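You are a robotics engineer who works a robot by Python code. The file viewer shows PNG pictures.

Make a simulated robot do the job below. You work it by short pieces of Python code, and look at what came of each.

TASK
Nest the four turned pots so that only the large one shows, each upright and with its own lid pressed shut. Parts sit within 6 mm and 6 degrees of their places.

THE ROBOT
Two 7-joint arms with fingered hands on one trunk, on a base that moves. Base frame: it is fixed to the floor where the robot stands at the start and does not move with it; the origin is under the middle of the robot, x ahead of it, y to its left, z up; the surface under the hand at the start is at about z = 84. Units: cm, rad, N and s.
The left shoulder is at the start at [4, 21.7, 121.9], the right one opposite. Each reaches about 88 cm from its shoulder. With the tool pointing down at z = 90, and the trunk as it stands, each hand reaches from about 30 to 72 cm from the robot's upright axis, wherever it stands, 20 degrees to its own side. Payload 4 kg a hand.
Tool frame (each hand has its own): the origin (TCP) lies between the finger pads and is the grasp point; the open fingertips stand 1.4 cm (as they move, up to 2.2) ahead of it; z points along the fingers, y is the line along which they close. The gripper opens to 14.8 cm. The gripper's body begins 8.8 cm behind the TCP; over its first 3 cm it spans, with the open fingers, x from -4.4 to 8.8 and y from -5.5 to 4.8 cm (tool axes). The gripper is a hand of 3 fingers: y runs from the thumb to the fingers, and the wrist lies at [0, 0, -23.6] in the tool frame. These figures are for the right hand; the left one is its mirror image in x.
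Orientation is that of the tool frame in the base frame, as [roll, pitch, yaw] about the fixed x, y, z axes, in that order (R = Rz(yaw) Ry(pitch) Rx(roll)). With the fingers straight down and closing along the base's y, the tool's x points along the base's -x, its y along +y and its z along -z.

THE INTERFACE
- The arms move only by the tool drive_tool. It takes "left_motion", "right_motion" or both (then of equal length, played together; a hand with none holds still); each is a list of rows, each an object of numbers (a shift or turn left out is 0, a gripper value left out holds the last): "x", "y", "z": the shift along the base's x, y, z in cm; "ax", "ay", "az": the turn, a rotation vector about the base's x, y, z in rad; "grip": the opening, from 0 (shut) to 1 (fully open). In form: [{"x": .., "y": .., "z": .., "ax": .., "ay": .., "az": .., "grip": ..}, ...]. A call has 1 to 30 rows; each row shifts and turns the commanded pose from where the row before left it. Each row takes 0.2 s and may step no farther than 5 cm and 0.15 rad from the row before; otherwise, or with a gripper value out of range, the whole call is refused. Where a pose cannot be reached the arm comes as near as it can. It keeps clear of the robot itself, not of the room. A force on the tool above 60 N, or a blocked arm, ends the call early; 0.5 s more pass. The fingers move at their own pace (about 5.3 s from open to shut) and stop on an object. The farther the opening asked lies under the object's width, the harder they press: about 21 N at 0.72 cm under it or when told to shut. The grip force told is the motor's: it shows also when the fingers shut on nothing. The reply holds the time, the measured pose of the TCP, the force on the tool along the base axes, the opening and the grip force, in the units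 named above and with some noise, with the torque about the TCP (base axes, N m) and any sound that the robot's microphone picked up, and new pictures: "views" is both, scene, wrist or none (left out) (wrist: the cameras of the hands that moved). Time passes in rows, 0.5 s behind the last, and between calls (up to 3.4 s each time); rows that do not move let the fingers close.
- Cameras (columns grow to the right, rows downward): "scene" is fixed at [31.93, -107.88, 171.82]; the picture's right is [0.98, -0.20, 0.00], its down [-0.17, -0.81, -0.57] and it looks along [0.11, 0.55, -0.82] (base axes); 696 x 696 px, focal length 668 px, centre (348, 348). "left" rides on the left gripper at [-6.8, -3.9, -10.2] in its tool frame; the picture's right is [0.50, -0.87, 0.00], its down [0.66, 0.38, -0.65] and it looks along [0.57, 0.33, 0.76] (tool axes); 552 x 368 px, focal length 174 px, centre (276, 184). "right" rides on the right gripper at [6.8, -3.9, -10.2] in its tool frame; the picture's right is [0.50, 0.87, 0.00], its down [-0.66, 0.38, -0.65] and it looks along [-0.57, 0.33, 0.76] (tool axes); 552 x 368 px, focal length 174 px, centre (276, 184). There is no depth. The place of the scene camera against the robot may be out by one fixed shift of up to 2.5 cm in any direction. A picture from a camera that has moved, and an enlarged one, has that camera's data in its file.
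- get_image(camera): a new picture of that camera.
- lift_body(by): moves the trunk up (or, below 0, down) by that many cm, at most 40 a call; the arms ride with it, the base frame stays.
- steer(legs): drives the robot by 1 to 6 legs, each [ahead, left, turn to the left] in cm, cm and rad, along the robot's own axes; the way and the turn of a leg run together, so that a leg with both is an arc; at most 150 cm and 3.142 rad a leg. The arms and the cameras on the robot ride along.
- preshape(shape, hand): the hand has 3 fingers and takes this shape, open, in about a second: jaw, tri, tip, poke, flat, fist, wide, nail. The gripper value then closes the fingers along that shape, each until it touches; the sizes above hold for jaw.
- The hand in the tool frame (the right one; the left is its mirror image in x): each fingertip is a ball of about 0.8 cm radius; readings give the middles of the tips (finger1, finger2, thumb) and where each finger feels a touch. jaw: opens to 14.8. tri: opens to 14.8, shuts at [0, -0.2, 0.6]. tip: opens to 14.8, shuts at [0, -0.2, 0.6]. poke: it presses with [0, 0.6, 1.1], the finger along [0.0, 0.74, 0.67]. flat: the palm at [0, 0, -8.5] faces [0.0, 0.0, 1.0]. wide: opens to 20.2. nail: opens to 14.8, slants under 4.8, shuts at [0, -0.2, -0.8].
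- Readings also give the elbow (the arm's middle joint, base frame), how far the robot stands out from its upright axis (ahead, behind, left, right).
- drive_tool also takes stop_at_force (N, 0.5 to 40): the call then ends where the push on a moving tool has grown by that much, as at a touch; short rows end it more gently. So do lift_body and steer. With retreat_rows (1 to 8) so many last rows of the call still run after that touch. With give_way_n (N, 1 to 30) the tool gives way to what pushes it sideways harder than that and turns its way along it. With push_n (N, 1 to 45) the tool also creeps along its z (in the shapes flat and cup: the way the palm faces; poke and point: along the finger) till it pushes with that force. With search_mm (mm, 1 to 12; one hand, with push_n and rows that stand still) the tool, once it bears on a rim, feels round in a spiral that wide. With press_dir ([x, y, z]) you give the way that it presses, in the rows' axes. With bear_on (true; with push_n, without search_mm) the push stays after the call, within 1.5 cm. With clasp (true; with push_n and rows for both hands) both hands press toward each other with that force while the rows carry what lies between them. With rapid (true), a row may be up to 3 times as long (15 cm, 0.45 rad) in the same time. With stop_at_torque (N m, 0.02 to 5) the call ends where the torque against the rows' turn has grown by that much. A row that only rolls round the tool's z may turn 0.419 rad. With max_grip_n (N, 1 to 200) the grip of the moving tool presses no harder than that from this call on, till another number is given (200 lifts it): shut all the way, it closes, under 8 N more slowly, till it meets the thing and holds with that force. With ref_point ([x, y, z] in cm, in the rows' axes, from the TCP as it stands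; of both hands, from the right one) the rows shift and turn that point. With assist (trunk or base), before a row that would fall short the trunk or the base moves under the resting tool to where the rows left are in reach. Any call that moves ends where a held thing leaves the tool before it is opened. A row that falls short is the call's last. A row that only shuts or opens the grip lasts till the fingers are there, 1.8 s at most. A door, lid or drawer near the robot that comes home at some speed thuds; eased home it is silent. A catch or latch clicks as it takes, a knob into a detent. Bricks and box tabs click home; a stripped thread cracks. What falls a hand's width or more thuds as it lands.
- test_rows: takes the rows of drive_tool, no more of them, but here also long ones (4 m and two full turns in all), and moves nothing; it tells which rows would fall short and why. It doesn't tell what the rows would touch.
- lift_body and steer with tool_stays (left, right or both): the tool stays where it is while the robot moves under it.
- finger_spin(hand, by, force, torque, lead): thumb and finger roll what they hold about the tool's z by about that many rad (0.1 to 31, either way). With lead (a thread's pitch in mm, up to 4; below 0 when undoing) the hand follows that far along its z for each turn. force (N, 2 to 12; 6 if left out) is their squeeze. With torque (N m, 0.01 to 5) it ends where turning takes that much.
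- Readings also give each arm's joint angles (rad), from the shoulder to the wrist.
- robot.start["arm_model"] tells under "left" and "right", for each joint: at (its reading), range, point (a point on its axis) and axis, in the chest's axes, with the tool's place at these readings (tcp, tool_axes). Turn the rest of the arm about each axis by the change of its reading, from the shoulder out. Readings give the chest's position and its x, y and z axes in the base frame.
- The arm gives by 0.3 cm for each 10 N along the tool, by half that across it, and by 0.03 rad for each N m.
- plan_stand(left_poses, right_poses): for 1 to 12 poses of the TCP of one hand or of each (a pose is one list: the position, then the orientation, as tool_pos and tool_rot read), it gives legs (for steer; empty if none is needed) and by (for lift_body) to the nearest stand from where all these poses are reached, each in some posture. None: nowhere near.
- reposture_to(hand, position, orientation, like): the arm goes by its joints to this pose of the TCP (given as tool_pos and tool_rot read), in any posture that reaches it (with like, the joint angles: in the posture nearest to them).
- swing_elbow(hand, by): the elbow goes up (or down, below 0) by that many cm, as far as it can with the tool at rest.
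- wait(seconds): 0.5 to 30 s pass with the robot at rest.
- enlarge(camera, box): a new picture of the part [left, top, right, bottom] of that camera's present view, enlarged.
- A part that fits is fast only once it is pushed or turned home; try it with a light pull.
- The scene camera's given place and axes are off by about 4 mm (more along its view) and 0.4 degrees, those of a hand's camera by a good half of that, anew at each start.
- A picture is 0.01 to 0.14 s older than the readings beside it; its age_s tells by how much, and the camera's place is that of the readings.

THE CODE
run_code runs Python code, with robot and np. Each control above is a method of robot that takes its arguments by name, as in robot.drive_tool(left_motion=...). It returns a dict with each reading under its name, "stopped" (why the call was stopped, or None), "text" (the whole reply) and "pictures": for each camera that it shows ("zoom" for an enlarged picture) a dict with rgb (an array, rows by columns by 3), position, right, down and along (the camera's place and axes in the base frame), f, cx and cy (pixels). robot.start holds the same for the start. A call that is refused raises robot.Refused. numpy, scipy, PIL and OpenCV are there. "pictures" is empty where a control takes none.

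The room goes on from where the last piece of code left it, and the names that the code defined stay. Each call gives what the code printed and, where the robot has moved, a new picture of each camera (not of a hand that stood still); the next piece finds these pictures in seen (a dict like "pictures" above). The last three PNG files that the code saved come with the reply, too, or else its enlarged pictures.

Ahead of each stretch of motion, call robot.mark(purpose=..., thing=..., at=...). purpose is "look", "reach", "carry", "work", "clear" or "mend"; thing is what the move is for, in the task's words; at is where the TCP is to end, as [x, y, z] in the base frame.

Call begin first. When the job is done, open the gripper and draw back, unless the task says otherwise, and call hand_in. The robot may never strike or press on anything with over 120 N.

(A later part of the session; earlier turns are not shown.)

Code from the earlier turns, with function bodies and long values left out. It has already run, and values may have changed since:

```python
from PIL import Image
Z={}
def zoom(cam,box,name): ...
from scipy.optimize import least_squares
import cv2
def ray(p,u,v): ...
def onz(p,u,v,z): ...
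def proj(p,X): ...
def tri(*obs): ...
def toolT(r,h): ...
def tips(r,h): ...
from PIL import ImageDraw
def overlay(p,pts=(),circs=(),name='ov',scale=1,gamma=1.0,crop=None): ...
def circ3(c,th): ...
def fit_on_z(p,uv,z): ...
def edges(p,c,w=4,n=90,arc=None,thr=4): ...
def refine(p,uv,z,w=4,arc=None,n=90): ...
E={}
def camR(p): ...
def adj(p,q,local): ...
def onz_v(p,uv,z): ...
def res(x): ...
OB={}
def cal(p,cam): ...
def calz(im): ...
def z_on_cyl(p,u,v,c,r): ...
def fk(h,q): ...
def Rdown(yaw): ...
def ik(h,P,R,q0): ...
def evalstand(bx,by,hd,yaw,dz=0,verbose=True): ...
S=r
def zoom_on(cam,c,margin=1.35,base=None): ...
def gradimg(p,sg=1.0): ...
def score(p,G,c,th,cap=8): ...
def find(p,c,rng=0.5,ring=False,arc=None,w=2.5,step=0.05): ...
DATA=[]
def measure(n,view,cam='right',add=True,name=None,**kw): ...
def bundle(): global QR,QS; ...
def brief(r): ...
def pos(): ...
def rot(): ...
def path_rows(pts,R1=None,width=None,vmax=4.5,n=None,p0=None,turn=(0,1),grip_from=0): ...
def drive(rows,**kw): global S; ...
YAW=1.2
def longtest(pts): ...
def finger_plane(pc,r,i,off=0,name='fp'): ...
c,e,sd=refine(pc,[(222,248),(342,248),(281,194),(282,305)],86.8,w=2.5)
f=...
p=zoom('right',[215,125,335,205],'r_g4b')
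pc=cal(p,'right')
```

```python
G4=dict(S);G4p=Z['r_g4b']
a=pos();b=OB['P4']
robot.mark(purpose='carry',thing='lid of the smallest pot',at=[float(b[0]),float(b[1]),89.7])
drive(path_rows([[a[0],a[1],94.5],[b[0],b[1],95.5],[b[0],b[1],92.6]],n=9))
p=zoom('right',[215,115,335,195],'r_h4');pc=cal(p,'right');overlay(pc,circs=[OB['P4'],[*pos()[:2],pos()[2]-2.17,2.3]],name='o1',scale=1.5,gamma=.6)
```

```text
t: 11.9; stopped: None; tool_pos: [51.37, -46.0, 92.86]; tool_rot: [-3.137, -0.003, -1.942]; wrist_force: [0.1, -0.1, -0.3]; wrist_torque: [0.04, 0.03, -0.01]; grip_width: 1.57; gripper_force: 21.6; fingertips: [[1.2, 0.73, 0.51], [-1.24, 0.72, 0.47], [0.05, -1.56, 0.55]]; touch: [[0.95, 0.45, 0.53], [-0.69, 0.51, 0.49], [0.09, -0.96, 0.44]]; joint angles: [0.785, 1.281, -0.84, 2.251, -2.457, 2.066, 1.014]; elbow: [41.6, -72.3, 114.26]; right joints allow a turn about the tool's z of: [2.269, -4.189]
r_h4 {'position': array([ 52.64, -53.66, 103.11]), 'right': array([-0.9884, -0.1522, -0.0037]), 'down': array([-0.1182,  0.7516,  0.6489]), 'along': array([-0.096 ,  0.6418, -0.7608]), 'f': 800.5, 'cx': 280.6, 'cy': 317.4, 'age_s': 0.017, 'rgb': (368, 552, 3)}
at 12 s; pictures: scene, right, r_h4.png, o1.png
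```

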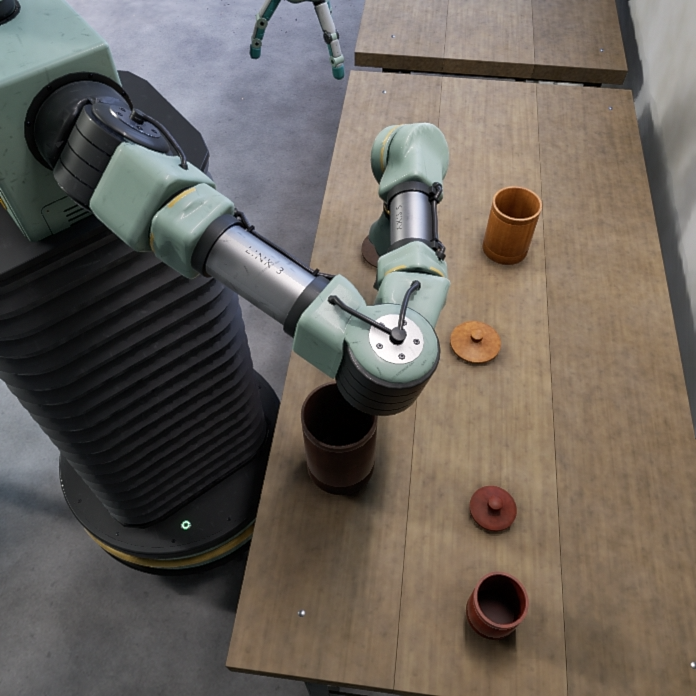

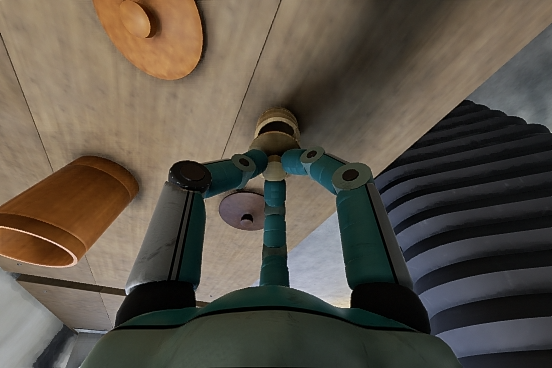

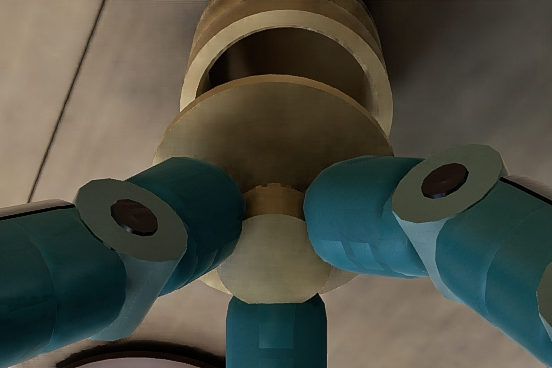

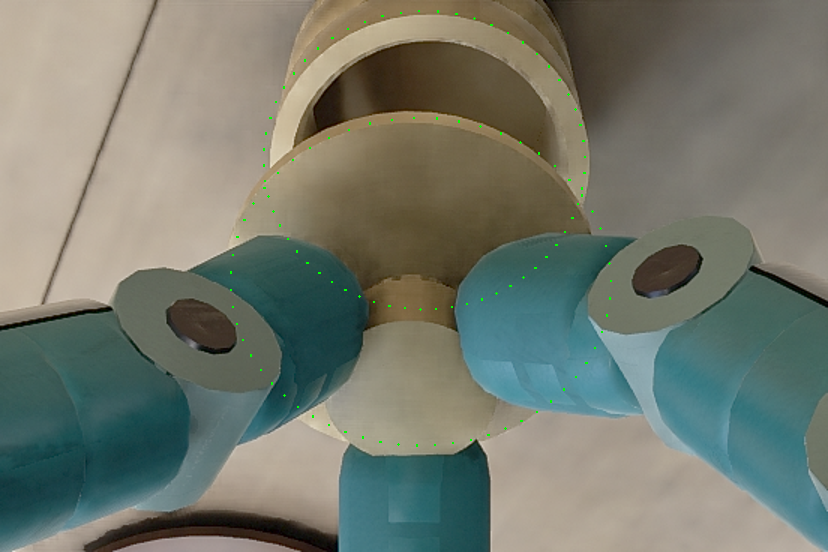

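```python
def fit_fixed(p,c,rng=0.3,arc=None,ring=False,w=2.5):
    G=gradimg(p,1.2);th=np.linspace(0,2*np.pi,90,endpoint=False) if arc is None else np.linspace(*np.radians(arc),90)
    best=(-1,None)
    for dx in np.arange(-rng,rng+.01,.03):
        for dy in np.arange(-rng,rng+.01,.03):
            cc=np.array(c)+[dx,dy,0,0];s_=score(p,G,cc,th,4)+(score(p,G,cc-[0,0,0,.32],th,4) if ring else 0.5*score(p,G,cc-[0,0,.3,0],th,4))
            if s_>best[0]:best=(s_,cc)
    cc=best[1]
    for it in range(2):
        e=edges(p,cc,w,120,arc,thr=2);P=onz_v(p,e,c[2])[:,:2]
        f=least_squares(lambda q:np.linalg.norm(P-q,axis=1)-c[3],cc[:2],loss='cauchy',f_scale=.01);cc[:2]=f.x
    k=np.abs(f.fun)<.025
    return cc,e[k]
def camarc(half=85): a=210+np.degrees(YAW);return (a-half,a+half)
cl,el=fit_fixed(pc,[*pos()[:2],pos()[2]-2.17,2.305]);cp,ep=fit_fixed(pc,OB['P4'],arc=camarc(),ring=True)
print('lid',cl.round(2),len(el),'pot',cp.round(2),len(ep),'corr',(cp-cl)[:2].round(2), fit_on_z(pc,el,cl[2])[0],fit_on_z(pc,ep,cp[2])[0])
DATA.append(dict(n='P4',cam='right',view=3,p=Z['r_h4'],e=ep))
for n in['L2','P2','L1']: measure(n,3)
bundle()
overlay(pc,circs=[cl,cp],name='o1',scale=1.5,gamma=.6)
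```

```text
lid [ 51.46 -45.92  90.69   2.31] 49 pot [ 51.24 -45.9   87.21   2.31] 118 corr [-0.22  0.02] [ 51.45680801 -45.9169638   90.69         2.30951593] [ 51.24218295 -45.91033671  87.20666009   2.29852521]
L2 right [ 62.32 -53.03  84.89   3.9 ] diff [-0.08  0.05  0.   -0.01] 48 0.004
P2 right [ 73.48 -34.88  94.78   3.87] diff [-0.2   0.02  0.   -0.03] 45 0.005
L1 right [ 53.66 -31.37  84.91   4.68] diff [-0.11 -0.03  0.   -0.02] 60 0.005
cost 22.4 QS [-0.5368  0.3314 -1.3537 -0.0021 -0.0047  0.0034] QR [ 0.0912 -0.018  -0.1694  0.0001  0.002  -0.0035] [0.068  0.0705 0.1039 0.0013 0.0017 0.0021]
L1 [ 53.74 -31.34  84.9    4.7 ] [0.06 0.08 0.12 0.01]
L2 [ 62.4  -53.1   84.89   3.9 ] [0.07 0.08 0.12 0.01]
L3 [ 56.41 -79.44  84.91   3.1 ] [0.1  0.1  0.13 0.01]
L4 [ 50.47 -64.11  84.9    2.31] [0.07 0.08 0.12 0.01]
P1 [ 37.86 -68.75  98.6    4.7 ] [0.08 0.08 0.1  0.01]
P2 [ 73.66 -34.9   94.8    3.9 ] [0.08 0.09 0.11 0.01]
P3 [ 52.06 -92.01  90.91   3.1 ] [0.19 0.16 0.58 0.02]
P4 [ 51.31 -45.96  87.21   2.31] [0.06 0.07 0.11 0.01]
at 12 s; pictures: m_P2.png, m_L1.png, o1.png
```

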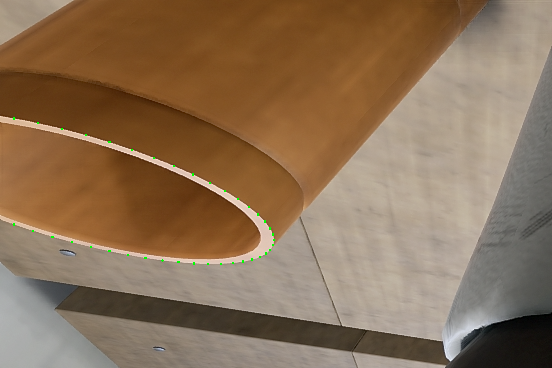

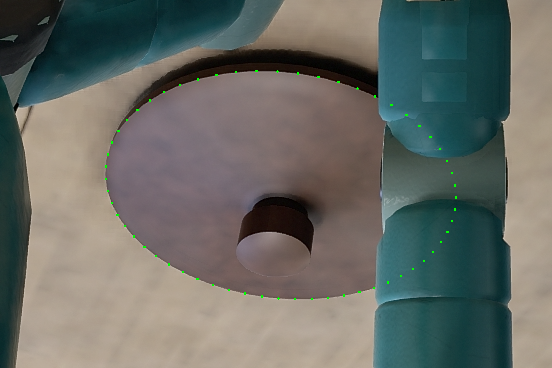

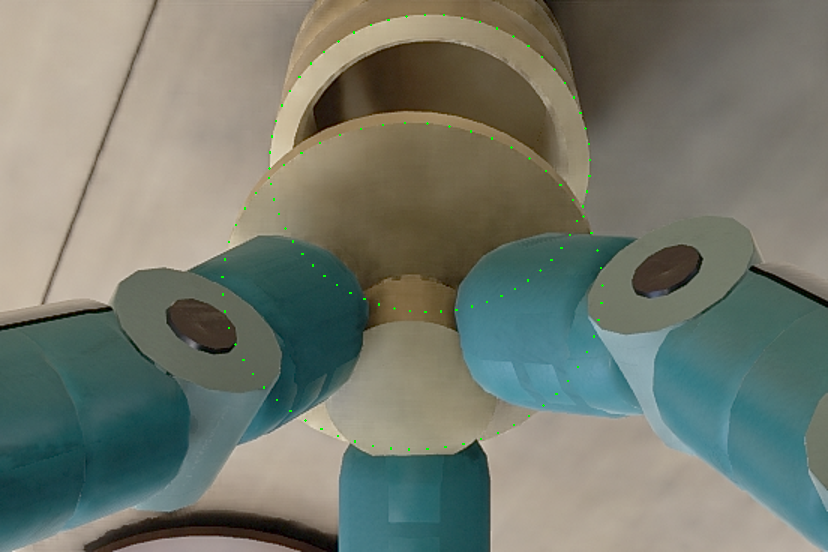

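```python
rows=[dict(x=-0.14,y=0.01,z=-1.0),dict(x=-0.07,z=-1.0),dict(z=-.4)]+[dict(z=-.2)]*5
drive(rows,stop_at_force=4)
p=zoom('right',[215,115,335,195],'r_i4');pc=cal(p,'right');overlay(pc,name='o1',scale=1.5,gamma=.6)
```

```text
t: 14.6; stopped: stopped in row 8 (right hand): the force on the tool changed by as much as was asked; the commanded pose now lies on the row's line, as far along as the tool got; tool_pos: [51.12, -45.94, 89.8]; tool_rot: [-3.136, -0.005, -1.943]; wrist_force: [-0.2, -0.4, 0.5]; wrist_torque: [-0.02, -0.02, 0.01]; grip_width: 1.59; gripper_force: 21.2; fingertips: [[1.2, 0.73, 0.51], [-1.24, 0.72, 0.47], [0.05, -1.56, 0.55]]; touch: [[0.9, 0.33, 0.51], [-0.8, 0.42, 0.4], [0.05, -0.98, 0.46]]; joint angles: [0.698, 1.269, -0.853, 2.239, -2.489, 1.972, 1.058]; elbow: [41.58, -72.01, 112.85]; right joints allow a turn about the tool's z of: [2.269, -4.189]; stopped in row 8 (right hand): the force on the tool changed by as much as was asked; the commanded pose now lies on the row's line, as far along as the tool got
r_i4 {'position': array([ 52.4 , -53.61, 100.07]), 'right': array([-0.9885, -0.1511, -0.0057]), 'down': array([-0.1186,  0.7518,  0.6487]), 'along': array([-0.0938,  0.6418, -0.7611]), 'f': 800.5, 'cx': 280.6, 'cy': 317.4, 'age_s': 0.023, 'rgb': (368, 552, 3)}
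at 15 s; pictures: scene, right, r_i4.png, o1.png
```

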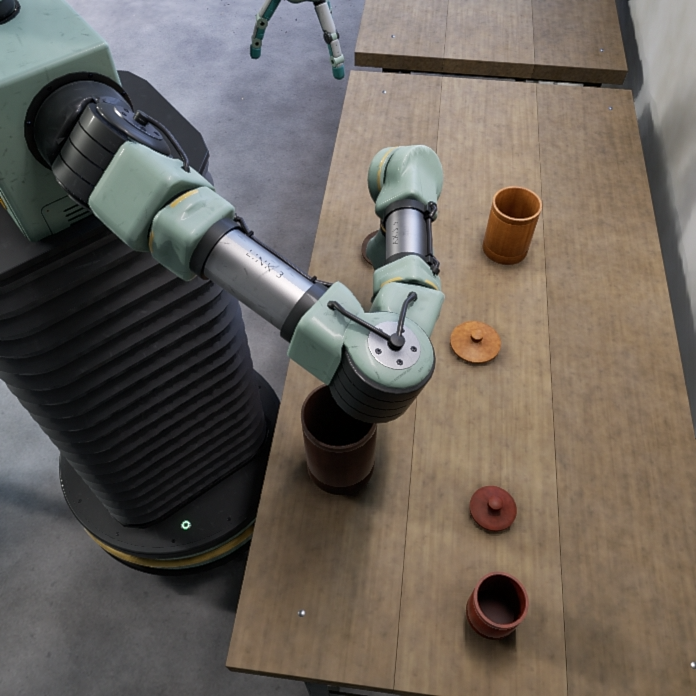

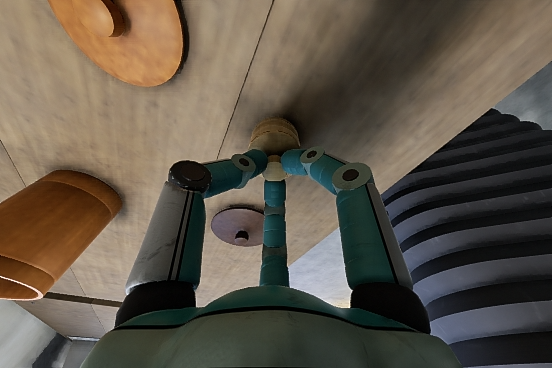

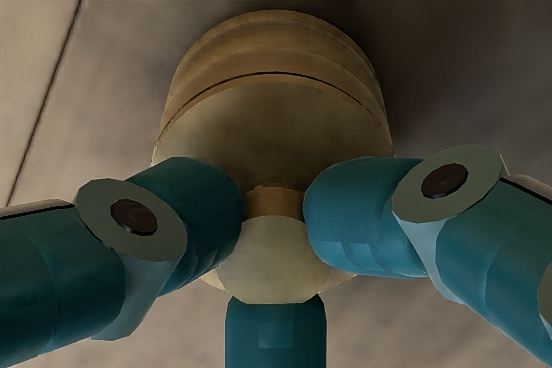

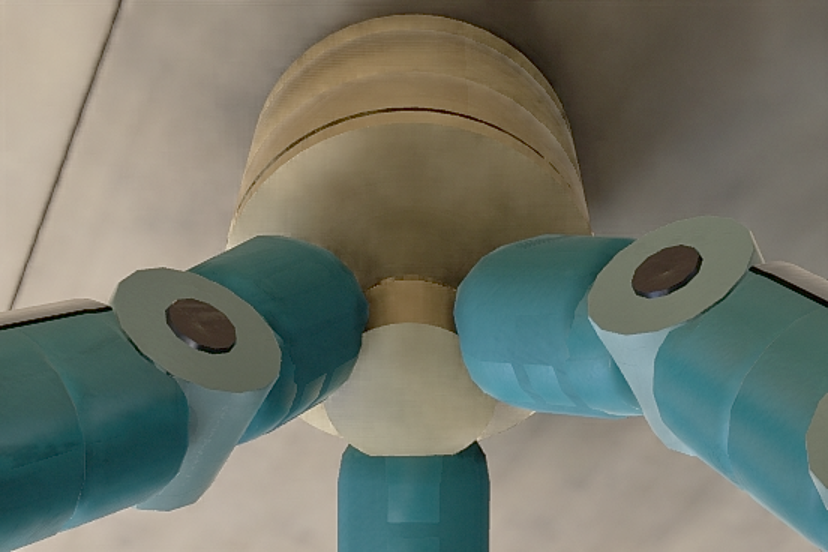

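```python
robot.mark(purpose='work',thing='lid of the smallest pot',at=[51.12,-45.94,89.6])
drive([dict(z=0.)]*5,push_n=15)
p=zoom('right',[215,115,335,195],'r_j4');pc=cal(p,'right');overlay(pc,name='o1',scale=1.5,gamma=.6)
```

```text
t: 15.8; stopped: None; tool_pos: [51.19, -45.92, 89.44]; tool_rot: [-3.131, -0.001, -1.944]; wrist_force: [0.0, 0.0, 13.6]; mean force: [0.09, 0.04, 9.5]; wrist_torque: [-0.03, 0.01, 0.03]; grip_width: 1.6; gripper_force: 21.0; fingertips: [[1.29, 0.7, 0.5], [-1.24, 0.72, 0.47], [0.05, -1.56, 0.55]]; touch: [[0.89, 0.38, 0.46], [-0.73, 0.45, 0.51], [0.11, -1.03, 0.45]]; joint angles: [0.691, 1.269, -0.853, 2.236, -2.492, 1.963, 1.059]; elbow: [41.28, -72.06, 113.04]; right joints allow a turn about the tool's z of: [2.269, -4.189]; heard: snap
r_j4 {'position': array([ 52.3 , -53.66,  99.87]), 'right': array([-0.9887, -0.1496, -0.01  ]), 'down': array([-0.1205,  0.7519,  0.6482]), 'along': array([-0.0895,  0.6421, -0.7615]), 'f': 800.5, 'cx': 280.6, 'cy': 317.4, 'age_s': 0.036, 'rgb': (368, 552, 3)}
at 16 s; pictures: scene, r_j4.png, o1.png
```

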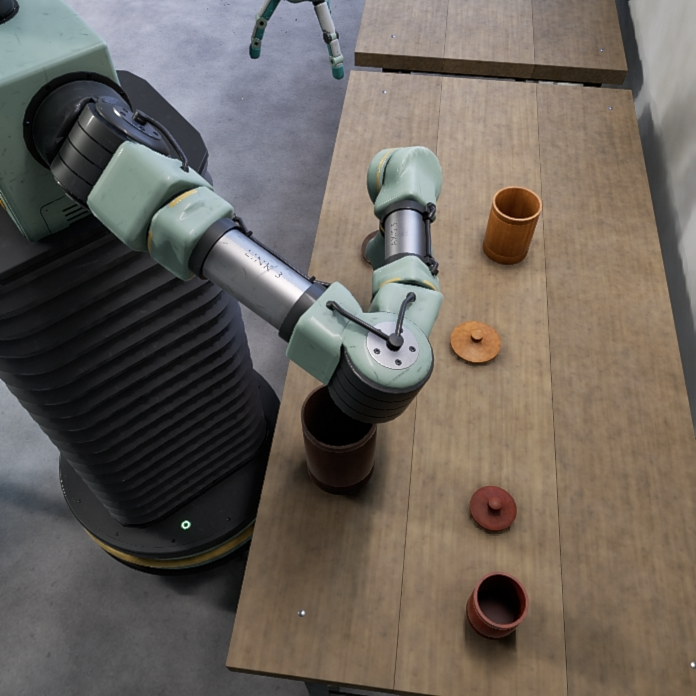

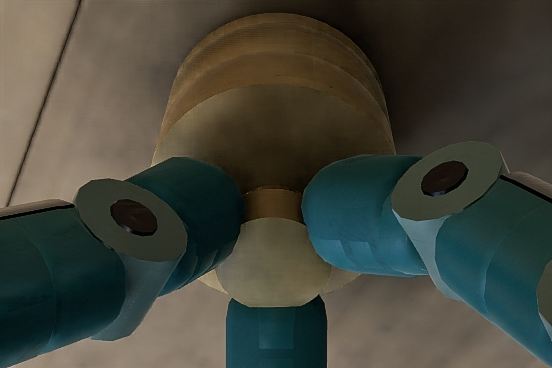

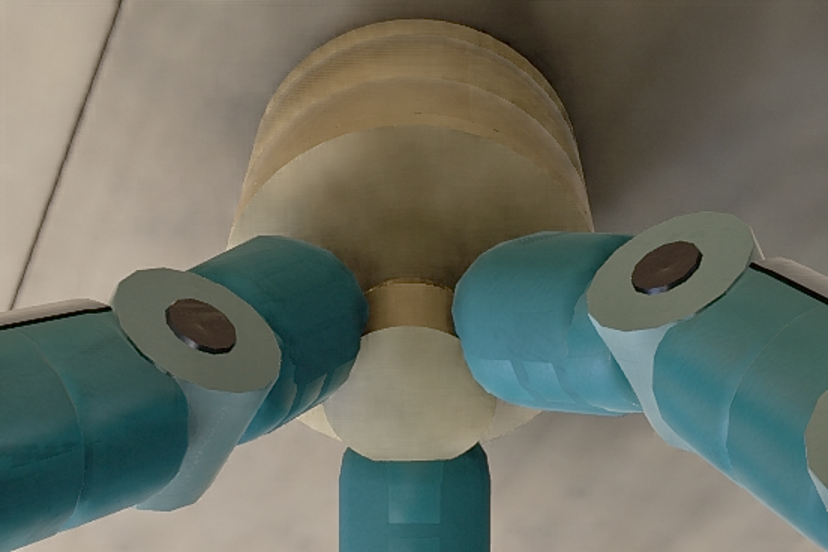

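```python
OB['P3']=np.r_[fit_on_z(calz('zC'),E[('P3o','zC')][1],91.0)[0]];print(OB['P3'])
b=OB['P3']
robot.mark(purpose='carry',thing='smallest pot, shut',at=[float(b[0]),float(b[1]),91.4])
drive([dict(z=.5),dict(z=1.0),dict(z=1.3)])
p=zoom('right',[185,95,365,215],'r_k4');pc=cal(p,'right');overlay(pc,name='o1',scale=1.5,gamma=.6)
finger_plane(pc,S,2,0.9,'fp1')
```

```text
[ 52.03155972 -92.02953866  91.           3.09989478]
t: 17.0; stopped: None; tool_pos: [50.91, -45.98, 91.94]; tool_rot: [-3.135, -0.004, -1.943]; wrist_force: [-0.8, 0.4, 0.6]; wrist_torque: [0.0, -0.01, 0.02]; grip_width: 1.59; gripper_force: 21.1; fingertips: [[1.29, 0.7, 0.5], [-1.24, 0.72, 0.47], [0.05, -1.56, 0.55]]; touch: [[0.93, 0.43, 0.52], [-0.68, 0.42, 0.52], [0.1, -1.01, 0.5]]; joint angles: [0.749, 1.285, -0.84, 2.264, -2.463, 2.03, 1.038]; elbow: [41.29, -72.76, 114.19]; right joints allow a turn about the tool's z of: [2.269, -4.189]
r_k4 {'position': array([ 52.15, -53.87, 102.12]), 'right': array([-0.9888, -0.1495, -0.0039]), 'down': array([-0.1163,  0.7522,  0.6486]), 'along': array([-0.094 ,  0.6417, -0.7611]), 'f': 533.7, 'cx': 279.1, 'cy': 272.9, 'age_s': 0.019, 'rgb': (368, 552, 3)}
at 17 s; pictures: scene, right, r_k4.png, o1.png, fp1.png
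```

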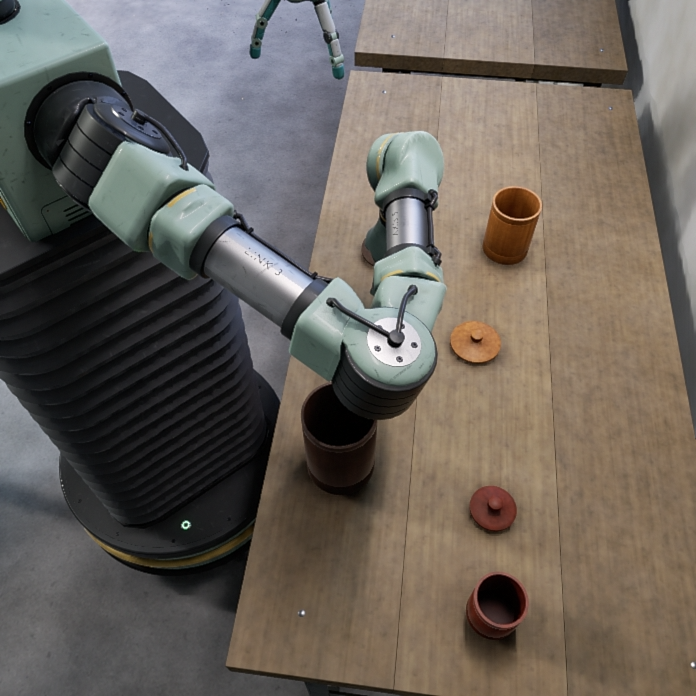

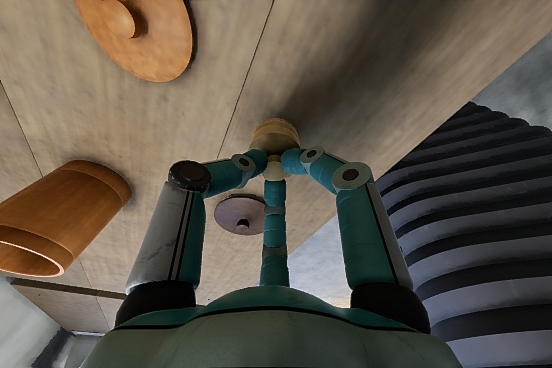

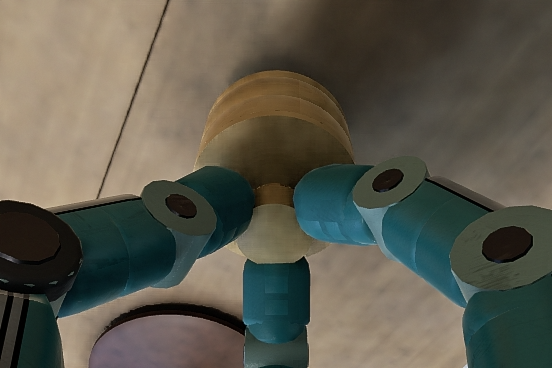

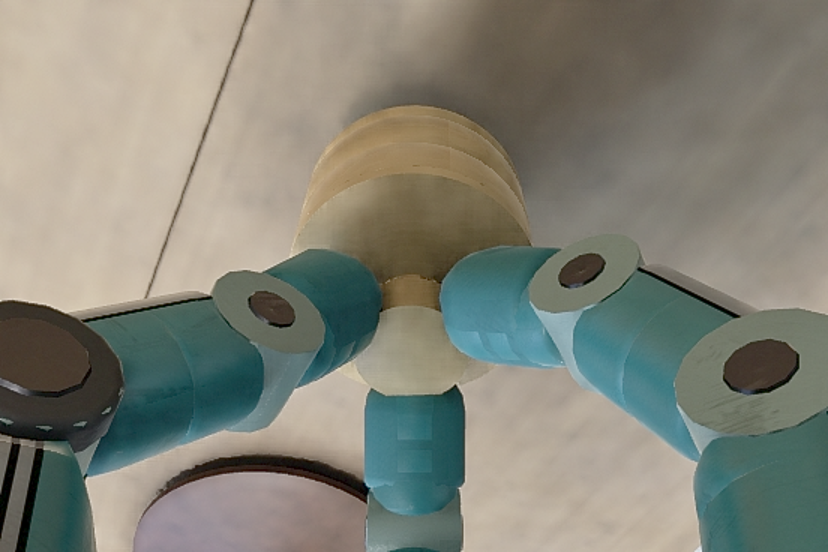

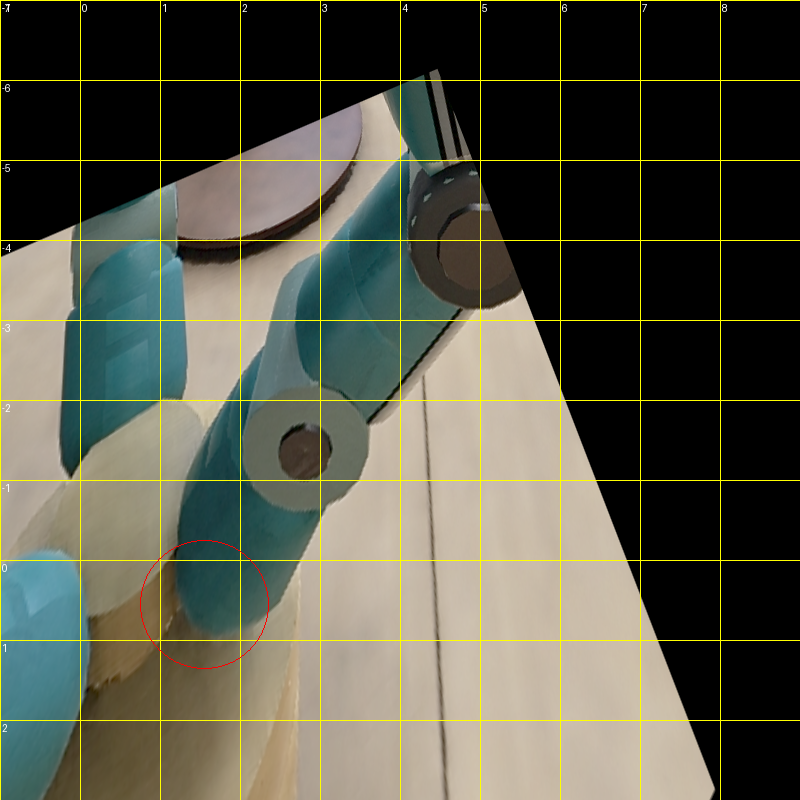

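```python
a=pos()
drive(path_rows([[52.5,-48,99],[55,-68,102],[b[0],b[1],103],[b[0],b[1],99.0]],n=16))
p=zoom('right',[200,85,350,185],'r_l4');pc=cal(p,'right')
cl,el=fit_fixed(pc,[*pos()[:2],pos()[2]-2.1,2.305]);cp,ep=fit_fixed(pc,OB['P3'],arc=camarc(),ring=True)
print('lid',cl.round(2),len(el),'pot',cp.round(2),len(ep),'corr',(cp-cl)[:2].round(2), fit_on_z(pc,el,cl[2])[0],fit_on_z(pc,ep,cp[2])[0])
overlay(pc,circs=[cl,cp],name='o1',scale=1.5,gamma=.6)
p=zoom('scene',[430,490,600,660],'s_m4')
```

```text
t: 20.8; stopped: None; tool_pos: [52.11, -92.2, 98.78]; tool_rot: [-3.134, -0.004, -1.944]; wrist_force: [-0.4, 0.1, -0.2]; wrist_torque: [0.0, 0.03, 0.0]; grip_width: 1.59; gripper_force: 20.9; fingertips: [[1.13, 0.69, 0.5], [-1.24, 0.72, 0.47], [0.05, -1.56, 0.55]]; touch: [[0.92, 0.42, 0.48], [-0.68, 0.44, 0.52], [0.04, -1.05, 0.44]]; joint angles: [0.876, 1.915, -1.3, 1.15, -1.66, 1.553, -0.408]; elbow: [27.09, -80.7, 128.84]; right joints allow a turn about the tool's z of: [3.491, -2.443]
r_l4 {'position': array([ 53.26, -99.9 , 109.03]), 'right': array([-0.9885, -0.1508, -0.0045]), 'down': array([-0.1174,  0.7502,  0.6507]), 'along': array([-0.0947,  0.6438, -0.7593]), 'f': 640.4, 'cx': 279.7, 'cy': 364.3, 'age_s': 0.024, 'rgb': (368, 552, 3)}
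lid [ 52.14 -92.2   96.68   2.31] 53 pot [ 51.92 -91.94  91.     3.1 ] 86 corr [-0.23  0.25] [ 52.14217524 -92.19266368  96.68         2.30839038] [ 51.91642121 -91.93869596  91.           3.10356624]
s_m4 {'position': array([  31.93, -107.88,  171.82]), 'right': array([ 0.9795, -0.2014,  0.    ]), 'down': array([-0.1661, -0.808 , -0.5653]), 'along': array([ 0.1139,  0.5537, -0.8249]), 'f': 2735.9, 'cx': -335.7, 'cy': -581.4, 'age_s': 0.111, 'rgb': (696, 696, 3)}
at 21 s; pictures: scene, right, r_l4.png, o1.png, s_m4.png
```

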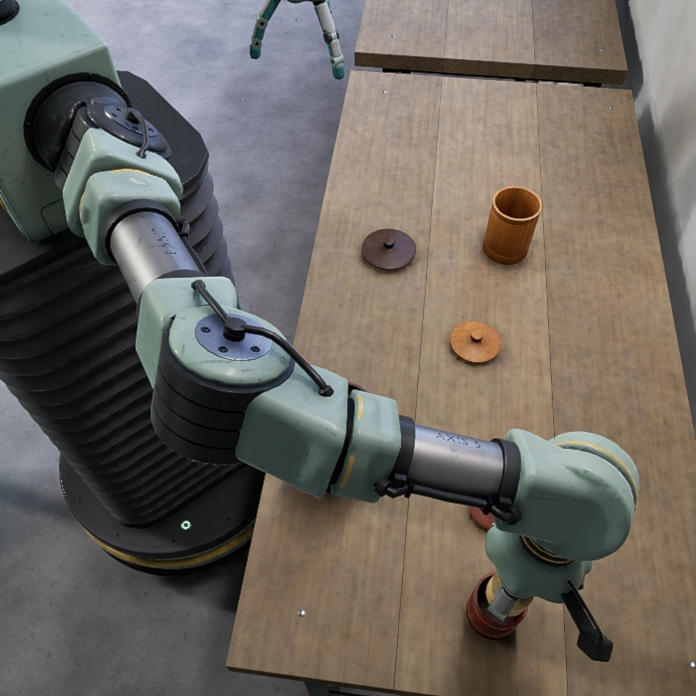

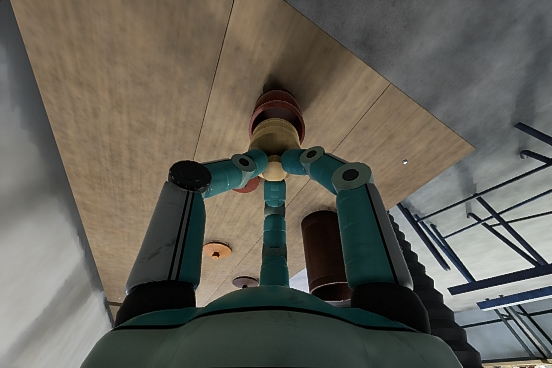

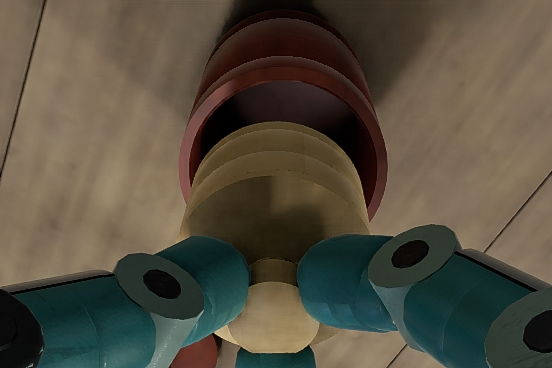

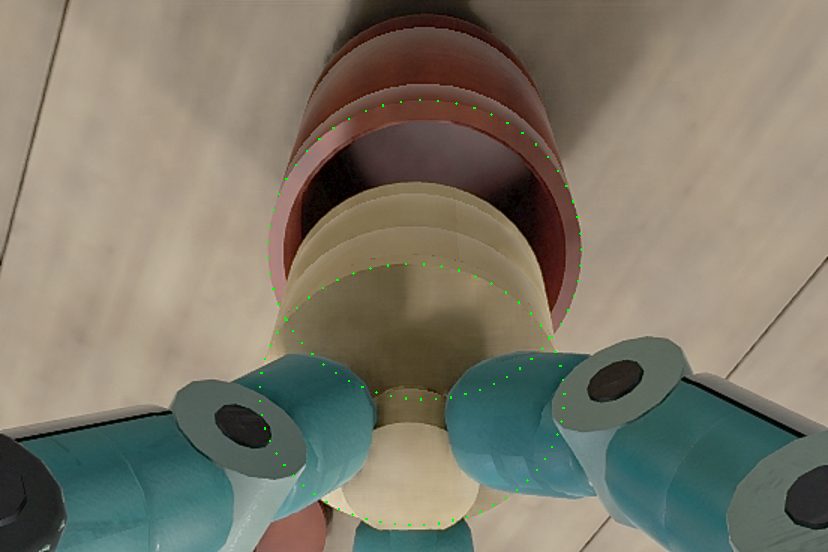

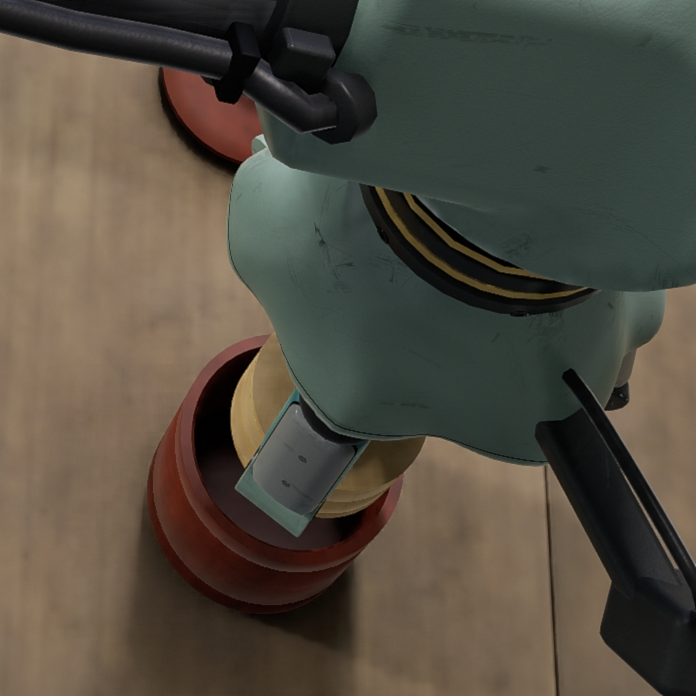

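```python
DATA.append(dict(n='P3',cam='right',view=4,p=Z['r_l4'],e=ep))
drive([dict(x=-.15,y=.17,z=-1.0),dict(x=-.06,y=.07,z=-1.2),dict(z=-2.0),dict(z=-2.0),dict(z=-.6),dict(z=-.3)],stop_at_force=3)
p=zoom('right',[215,115,335,195],'r_n4');pc=cal(p,'right')
cl,el=fit_fixed(pc,[*pos()[:2],pos()[2]-0.2,0.95]);cp,ep=fit_fixed(pc,OB['P3'],ring=True)
print('knob',cl.round(2),len(el),'pot',cp.round(2),len(ep),'corr',(cp-cl)[:2].round(2), fit_on_z(pc,el,cl[2])[0],fit_on_z(pc,ep,cp[2])[0])
overlay(pc,circs=[cl,cp],name='o1',scale=1.5,gamma=.6)
```

```text
t: 24.2; stopped: None; tool_pos: [51.99, -91.89, 91.76]; tool_rot: [-3.137, -0.001, -1.942]; wrist_force: [-0.2, -0.1, 0.0]; wrist_torque: [0.0, 0.0, 0.04]; grip_width: 1.62; gripper_force: 21.1; fingertips: [[1.13, 0.69, 0.5], [-1.24, 0.72, 0.47], [0.05, -1.56, 0.55]]; touch: [[0.9, 0.38, 0.49], [-0.77, 0.45, 0.59], [0.04, -0.97, 0.49]]; joint angles: [0.941, 1.847, -1.531, 1.147, -1.532, 1.33, -0.333]; elbow: [28.02, -80.53, 126.25]; right joints allow a turn about the tool's z of: [3.316, -2.618]
r_n4 {'position': array([ 53.19, -99.53, 101.96]), 'right': array([-0.9885, -0.151 , -0.0035]), 'down': array([-0.1172,  0.751 ,  0.6498]), 'along': array([-0.0955,  0.6428, -0.7602]), 'f': 800.5, 'cx': 280.6, 'cy': 317.4, 'age_s': 0.044, 'rgb': (368, 552, 3)}
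knob [ 52.06 -91.63  91.56   0.95] 49 pot [ 51.98 -91.94  91.     3.1 ] 71 corr [-0.08 -0.31] [ 52.05671732 -91.63015175  91.56         0.95245322] [ 51.97707565 -91.94145722  91.           3.10480048]
at 24 s; pictures: scene, right, r_n4.png, o1.png
```

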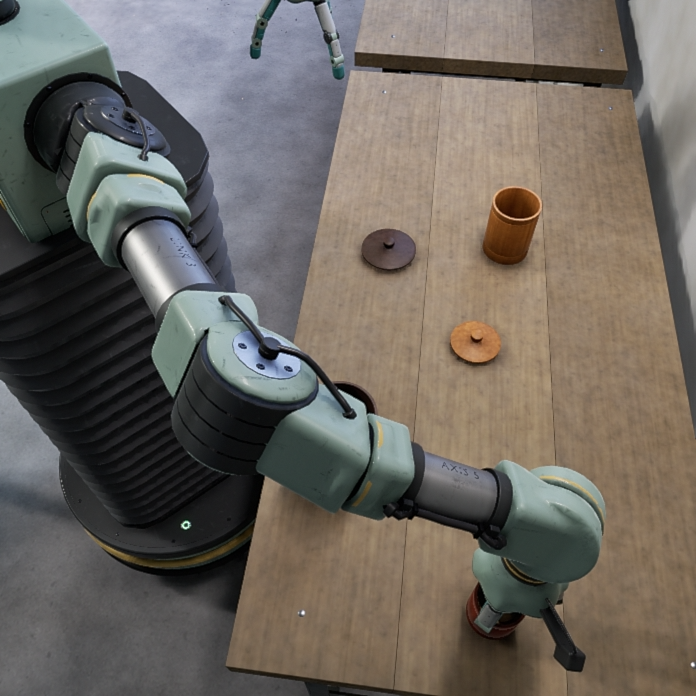

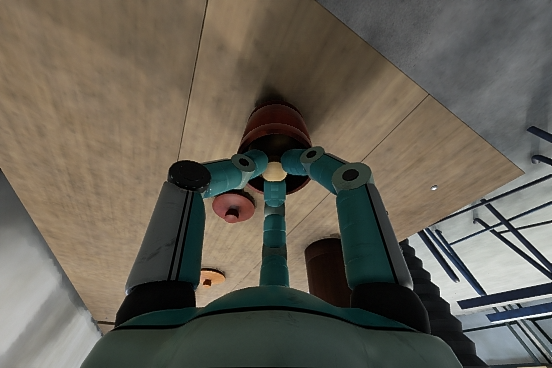

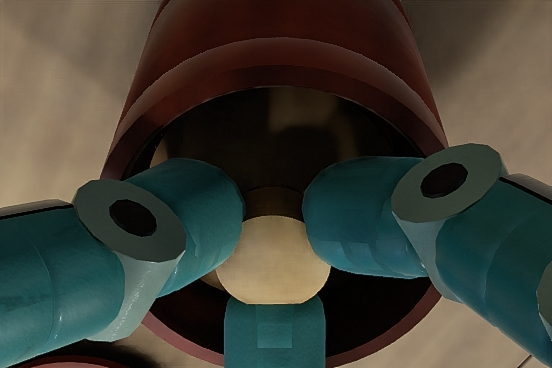

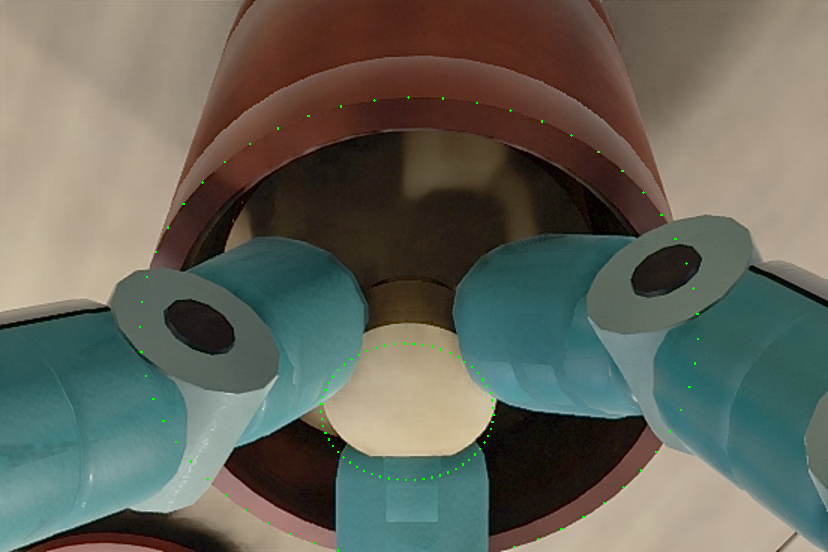

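```python
DATA.append(dict(n='P3',cam='right',view=5,p=Z['r_n4'],e=ep))
measure('L3',5)
drive([dict(x=-.06,y=-.03,z=-.15),dict(grip=2.1/14.8),dict(z=0.)])
p=zoom('right',[215,115,335,195],'r_o4');pc=cal(p,'right')
cp,ep=fit_fixed(pc,OB['P3'],ring=True);print(cp)
overlay(pc,circs=[cp,[cp[0],cp[1],89.85,.95]],name='o1',scale=1.5,gamma=.5)
```

```text
L3 right [ 56.35 -79.38  84.91   3.1 ] diff [-0.06  0.06  0.   -0.01] 76 0.005
t: 25.3; stopped: None; tool_pos: [51.89, -91.93, 91.64]; tool_rot: [-3.137, -0.003, -1.942]; wrist_force: [-0.3, -1.0, 0.0]; mean force: [0.52, -0.5, -0.03]; wrist_torque: [0.0, 0.0, -0.01]; grip_width: 2.03; gripper_force: 0.0; fingertips: [[1.35, 0.74, 0.58], [-1.3, 0.83, 0.48], [-0.03, -1.78, 0.55]]; touch: [[1.33, 0.72, 0.6], [-1.58, 0.93, 0.52], [0.06, -1.04, 0.51]]; joint angles: [0.942, 1.848, -1.539, 1.148, -1.527, 1.323, -0.332]; elbow: [28.02, -80.53, 126.25]; right joints allow a turn about the tool's z of: [3.316, -2.618]
r_o4 {'position': array([ 53.19, -99.67, 101.87]), 'right': array([-0.9885, -0.1509, -0.0039]), 'down': array([-0.1171,  0.7512,  0.6496]), 'along': array([-0.0951,  0.6426, -0.7602]), 'f': 800.5, 'cx': 280.6, 'cy': 317.4, 'age_s': 0.044, 'rgb': (368, 552, 3)}
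[ 51.95481247 -91.89187683  91.           3.09989478]
at 26 s; pictures: scene, right, m_L3.png, r_o4.png, o1.png
```

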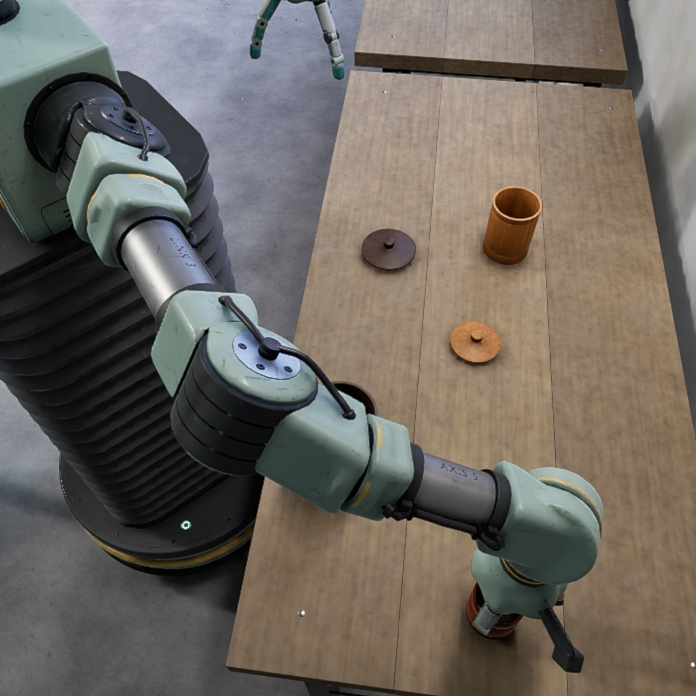

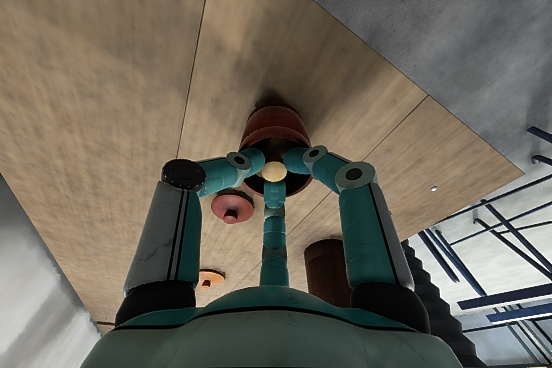

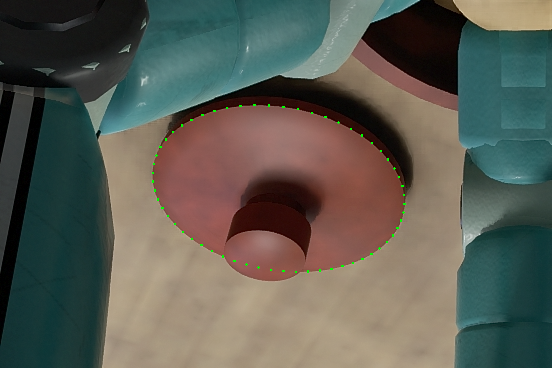

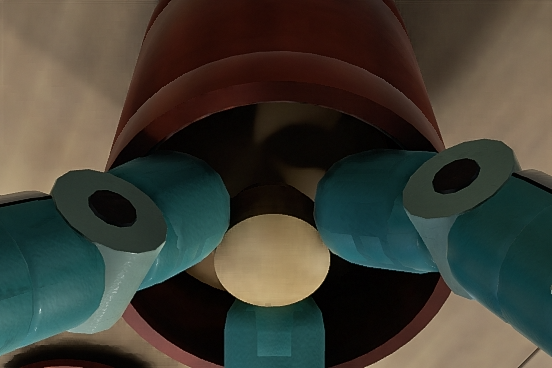

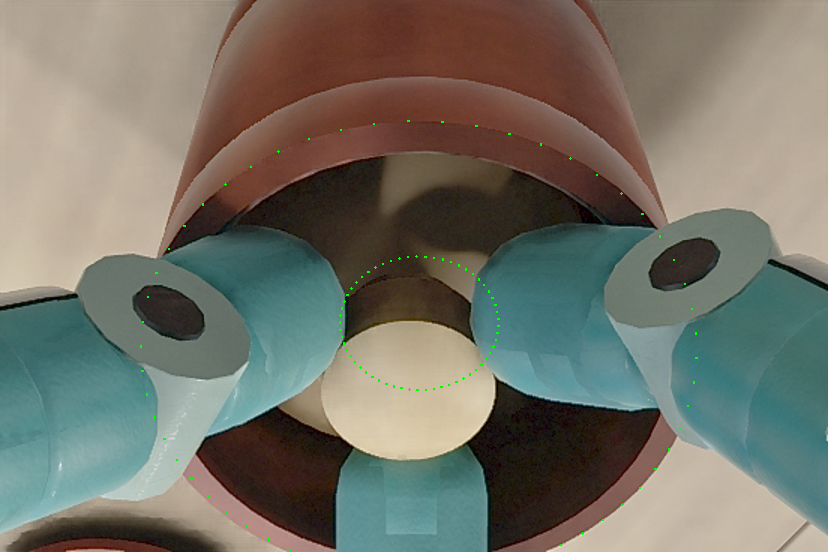

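```python
robot.mark(purpose='clear',thing='smallest pot, shut',at=[51.9,-91.9,92.0])
drive([dict(z=.2),dict(z=.15,grip=2.42/14.8),dict(z=0.)])
p=zoom('right',[215,115,335,195],'r_p4');pc=cal(p,'right')
cp,ep=fit_fixed(pc,OB['P3'],ring=True);print(cp)
overlay(pc,circs=[cp,[cp[0],cp[1],89.85,.95]],name='o1',scale=1.5,gamma=.5)
```

```text
t: 26.7; stopped: None; tool_pos: [51.85, -91.93, 91.88]; tool_rot: [-3.137, -0.003, -1.942]; wrist_force: [-0.3, 0.0, -0.2]; wrist_torque: [0.04, 0.01, -0.01]; grip_width: 2.31; gripper_force: 0.0; fingertips: [[1.79, 1.06, 0.59], [-1.6, 0.9, 0.52], [-0.03, -1.88, 0.63]]; joint angles: [0.939, 1.85, -1.525, 1.148, -1.534, 1.333, -0.333]; elbow: [27.73, -80.51, 126.2]; right joints allow a turn about the tool's z of: [3.316, -2.618]
r_p4 {'position': array([ 53.17, -99.49, 102.15]), 'right': array([-0.9884, -0.1519, -0.0035]), 'down': array([-0.1179,  0.7525,  0.648 ]), 'along': array([-0.0958,  0.6408, -0.7617]), 'f': 800.5, 'cx': 280.6, 'cy': 317.4, 'age_s': 0.04, 'rgb': (368, 552, 3)}
[ 51.97801757 -91.86662182  91.           3.09989478]
at 27 s; pictures: scene, right, r_p4.png, o1.png
```

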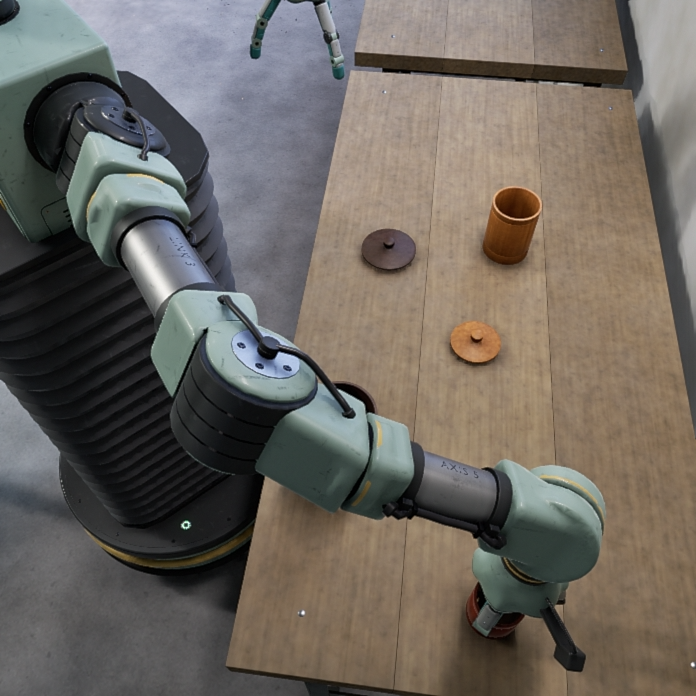

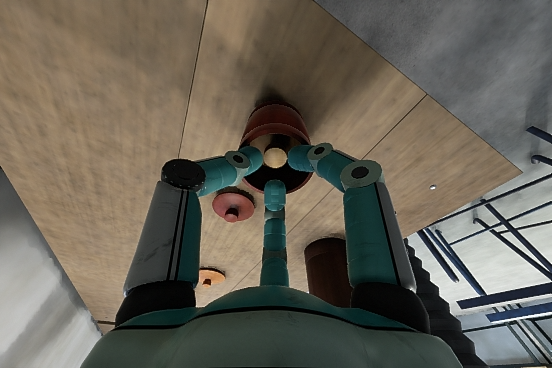

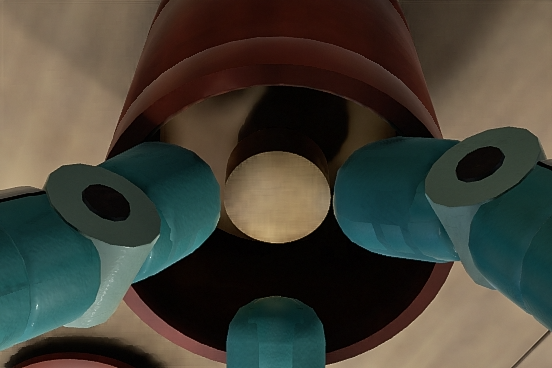

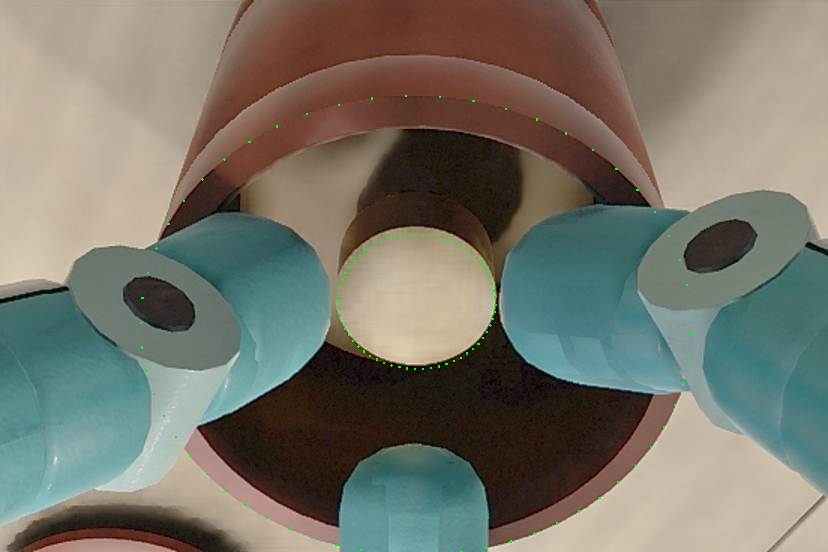

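```python
bundle()
a=pos();b=OB['L3']
robot.mark(purpose='reach',thing='lid of the red pot',at=[float(b[0]),float(b[1]),87.05])
drive(path_rows([[a[0],a[1],96.5],[b[0],b[1],96.5],[b[0],b[1],87.1]],width=3.1,n=10,grip_from=2))
def lidcheck(n,nm):
    p=zoom('right',[200,105,350,205],nm);pc=cal(p,'right')
    cl,el=fit_fixed(pc,OB[n]);print('lid',cl.round(2),len(el),fit_on_z(pc,el,cl[2])[0].round(3),'rel',(cl[:3]-pos()).round(2))
    overlay(pc,circs=[cl],name=nm,scale=1.5,gamma=.6);return cl
cl=lidcheck('L3','r_g3')
```

```text
cost 24.3 QS [-0.593   0.424  -1.452  -0.0019 -0.0042  0.0043] QR [ 0.1207 -0.0035 -0.164   0.0001  0.0011 -0.0027] [0.0625 0.0652 0.0983 0.0012 0.0013 0.0017]
L1 [ 53.73 -31.36  84.94   4.7 ] [0.06 0.07 0.11 0.01]
L2 [ 62.36 -53.09  84.93   3.9 ] [0.06 0.06 0.11 0.01]
L3 [ 56.34 -79.4   84.95   3.1 ] [0.07 0.07 0.11 0.01]
L4 [ 50.43 -64.08  84.94   2.3 ] [0.06 0.06 0.1  0.01]
P1 [ 37.84 -68.7   98.62   4.7 ] [0.06 0.07 0.1  0.01]
P2 [ 73.62 -34.93  94.82   3.9 ] [0.06 0.07 0.1  0.01]
P3 [ 51.95 -91.97  91.06   3.09] [0.07 0.08 0.11 0.01]
P4 [ 51.29 -45.95  87.24   2.3 ] [0.05 0.06 0.1  0.  ]
t: 29.1; stopped: None; tool_pos: [56.53, -79.44, 87.16]; tool_rot: [-3.137, -0.003, -1.942]; wrist_force: [0.0, -0.7, 0.8]; wrist_torque: [0.0, 0.02, 0.0]; grip_width: 2.98; gripper_force: 0.0; fingertips: [[2.04, 1.24, 0.56], [-1.99, 1.11, 0.53], [-0.04, -2.36, 0.61]]; joint angles: [0.857, 1.738, -1.405, 1.457, -1.724, 1.229, 0.171]; elbow: [31.59, -79.61, 124.31]; right joints allow a turn about the tool's z of: [2.793, -3.142]
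r_g3 {'position': array([ 57.83, -87.07,  97.3 ]), 'right': array([-0.9883, -0.1525, -0.002 ]), 'down': array([-0.1172,  0.7507,  0.6501]), 'along': array([-0.0975,  0.6428, -0.7598]), 'f': 640.4, 'cx': 279.7, 'cy': 290.7, 'age_s': 0.033, 'rgb': (368, 552, 3)}
lid [ 56.33 -79.42  84.95   3.1 ] 42 [ 56.33  -79.415  84.946   3.101] rel [-0.2   0.02 -2.21]
at 29 s; pictures: scene, right, r_g3.png
```

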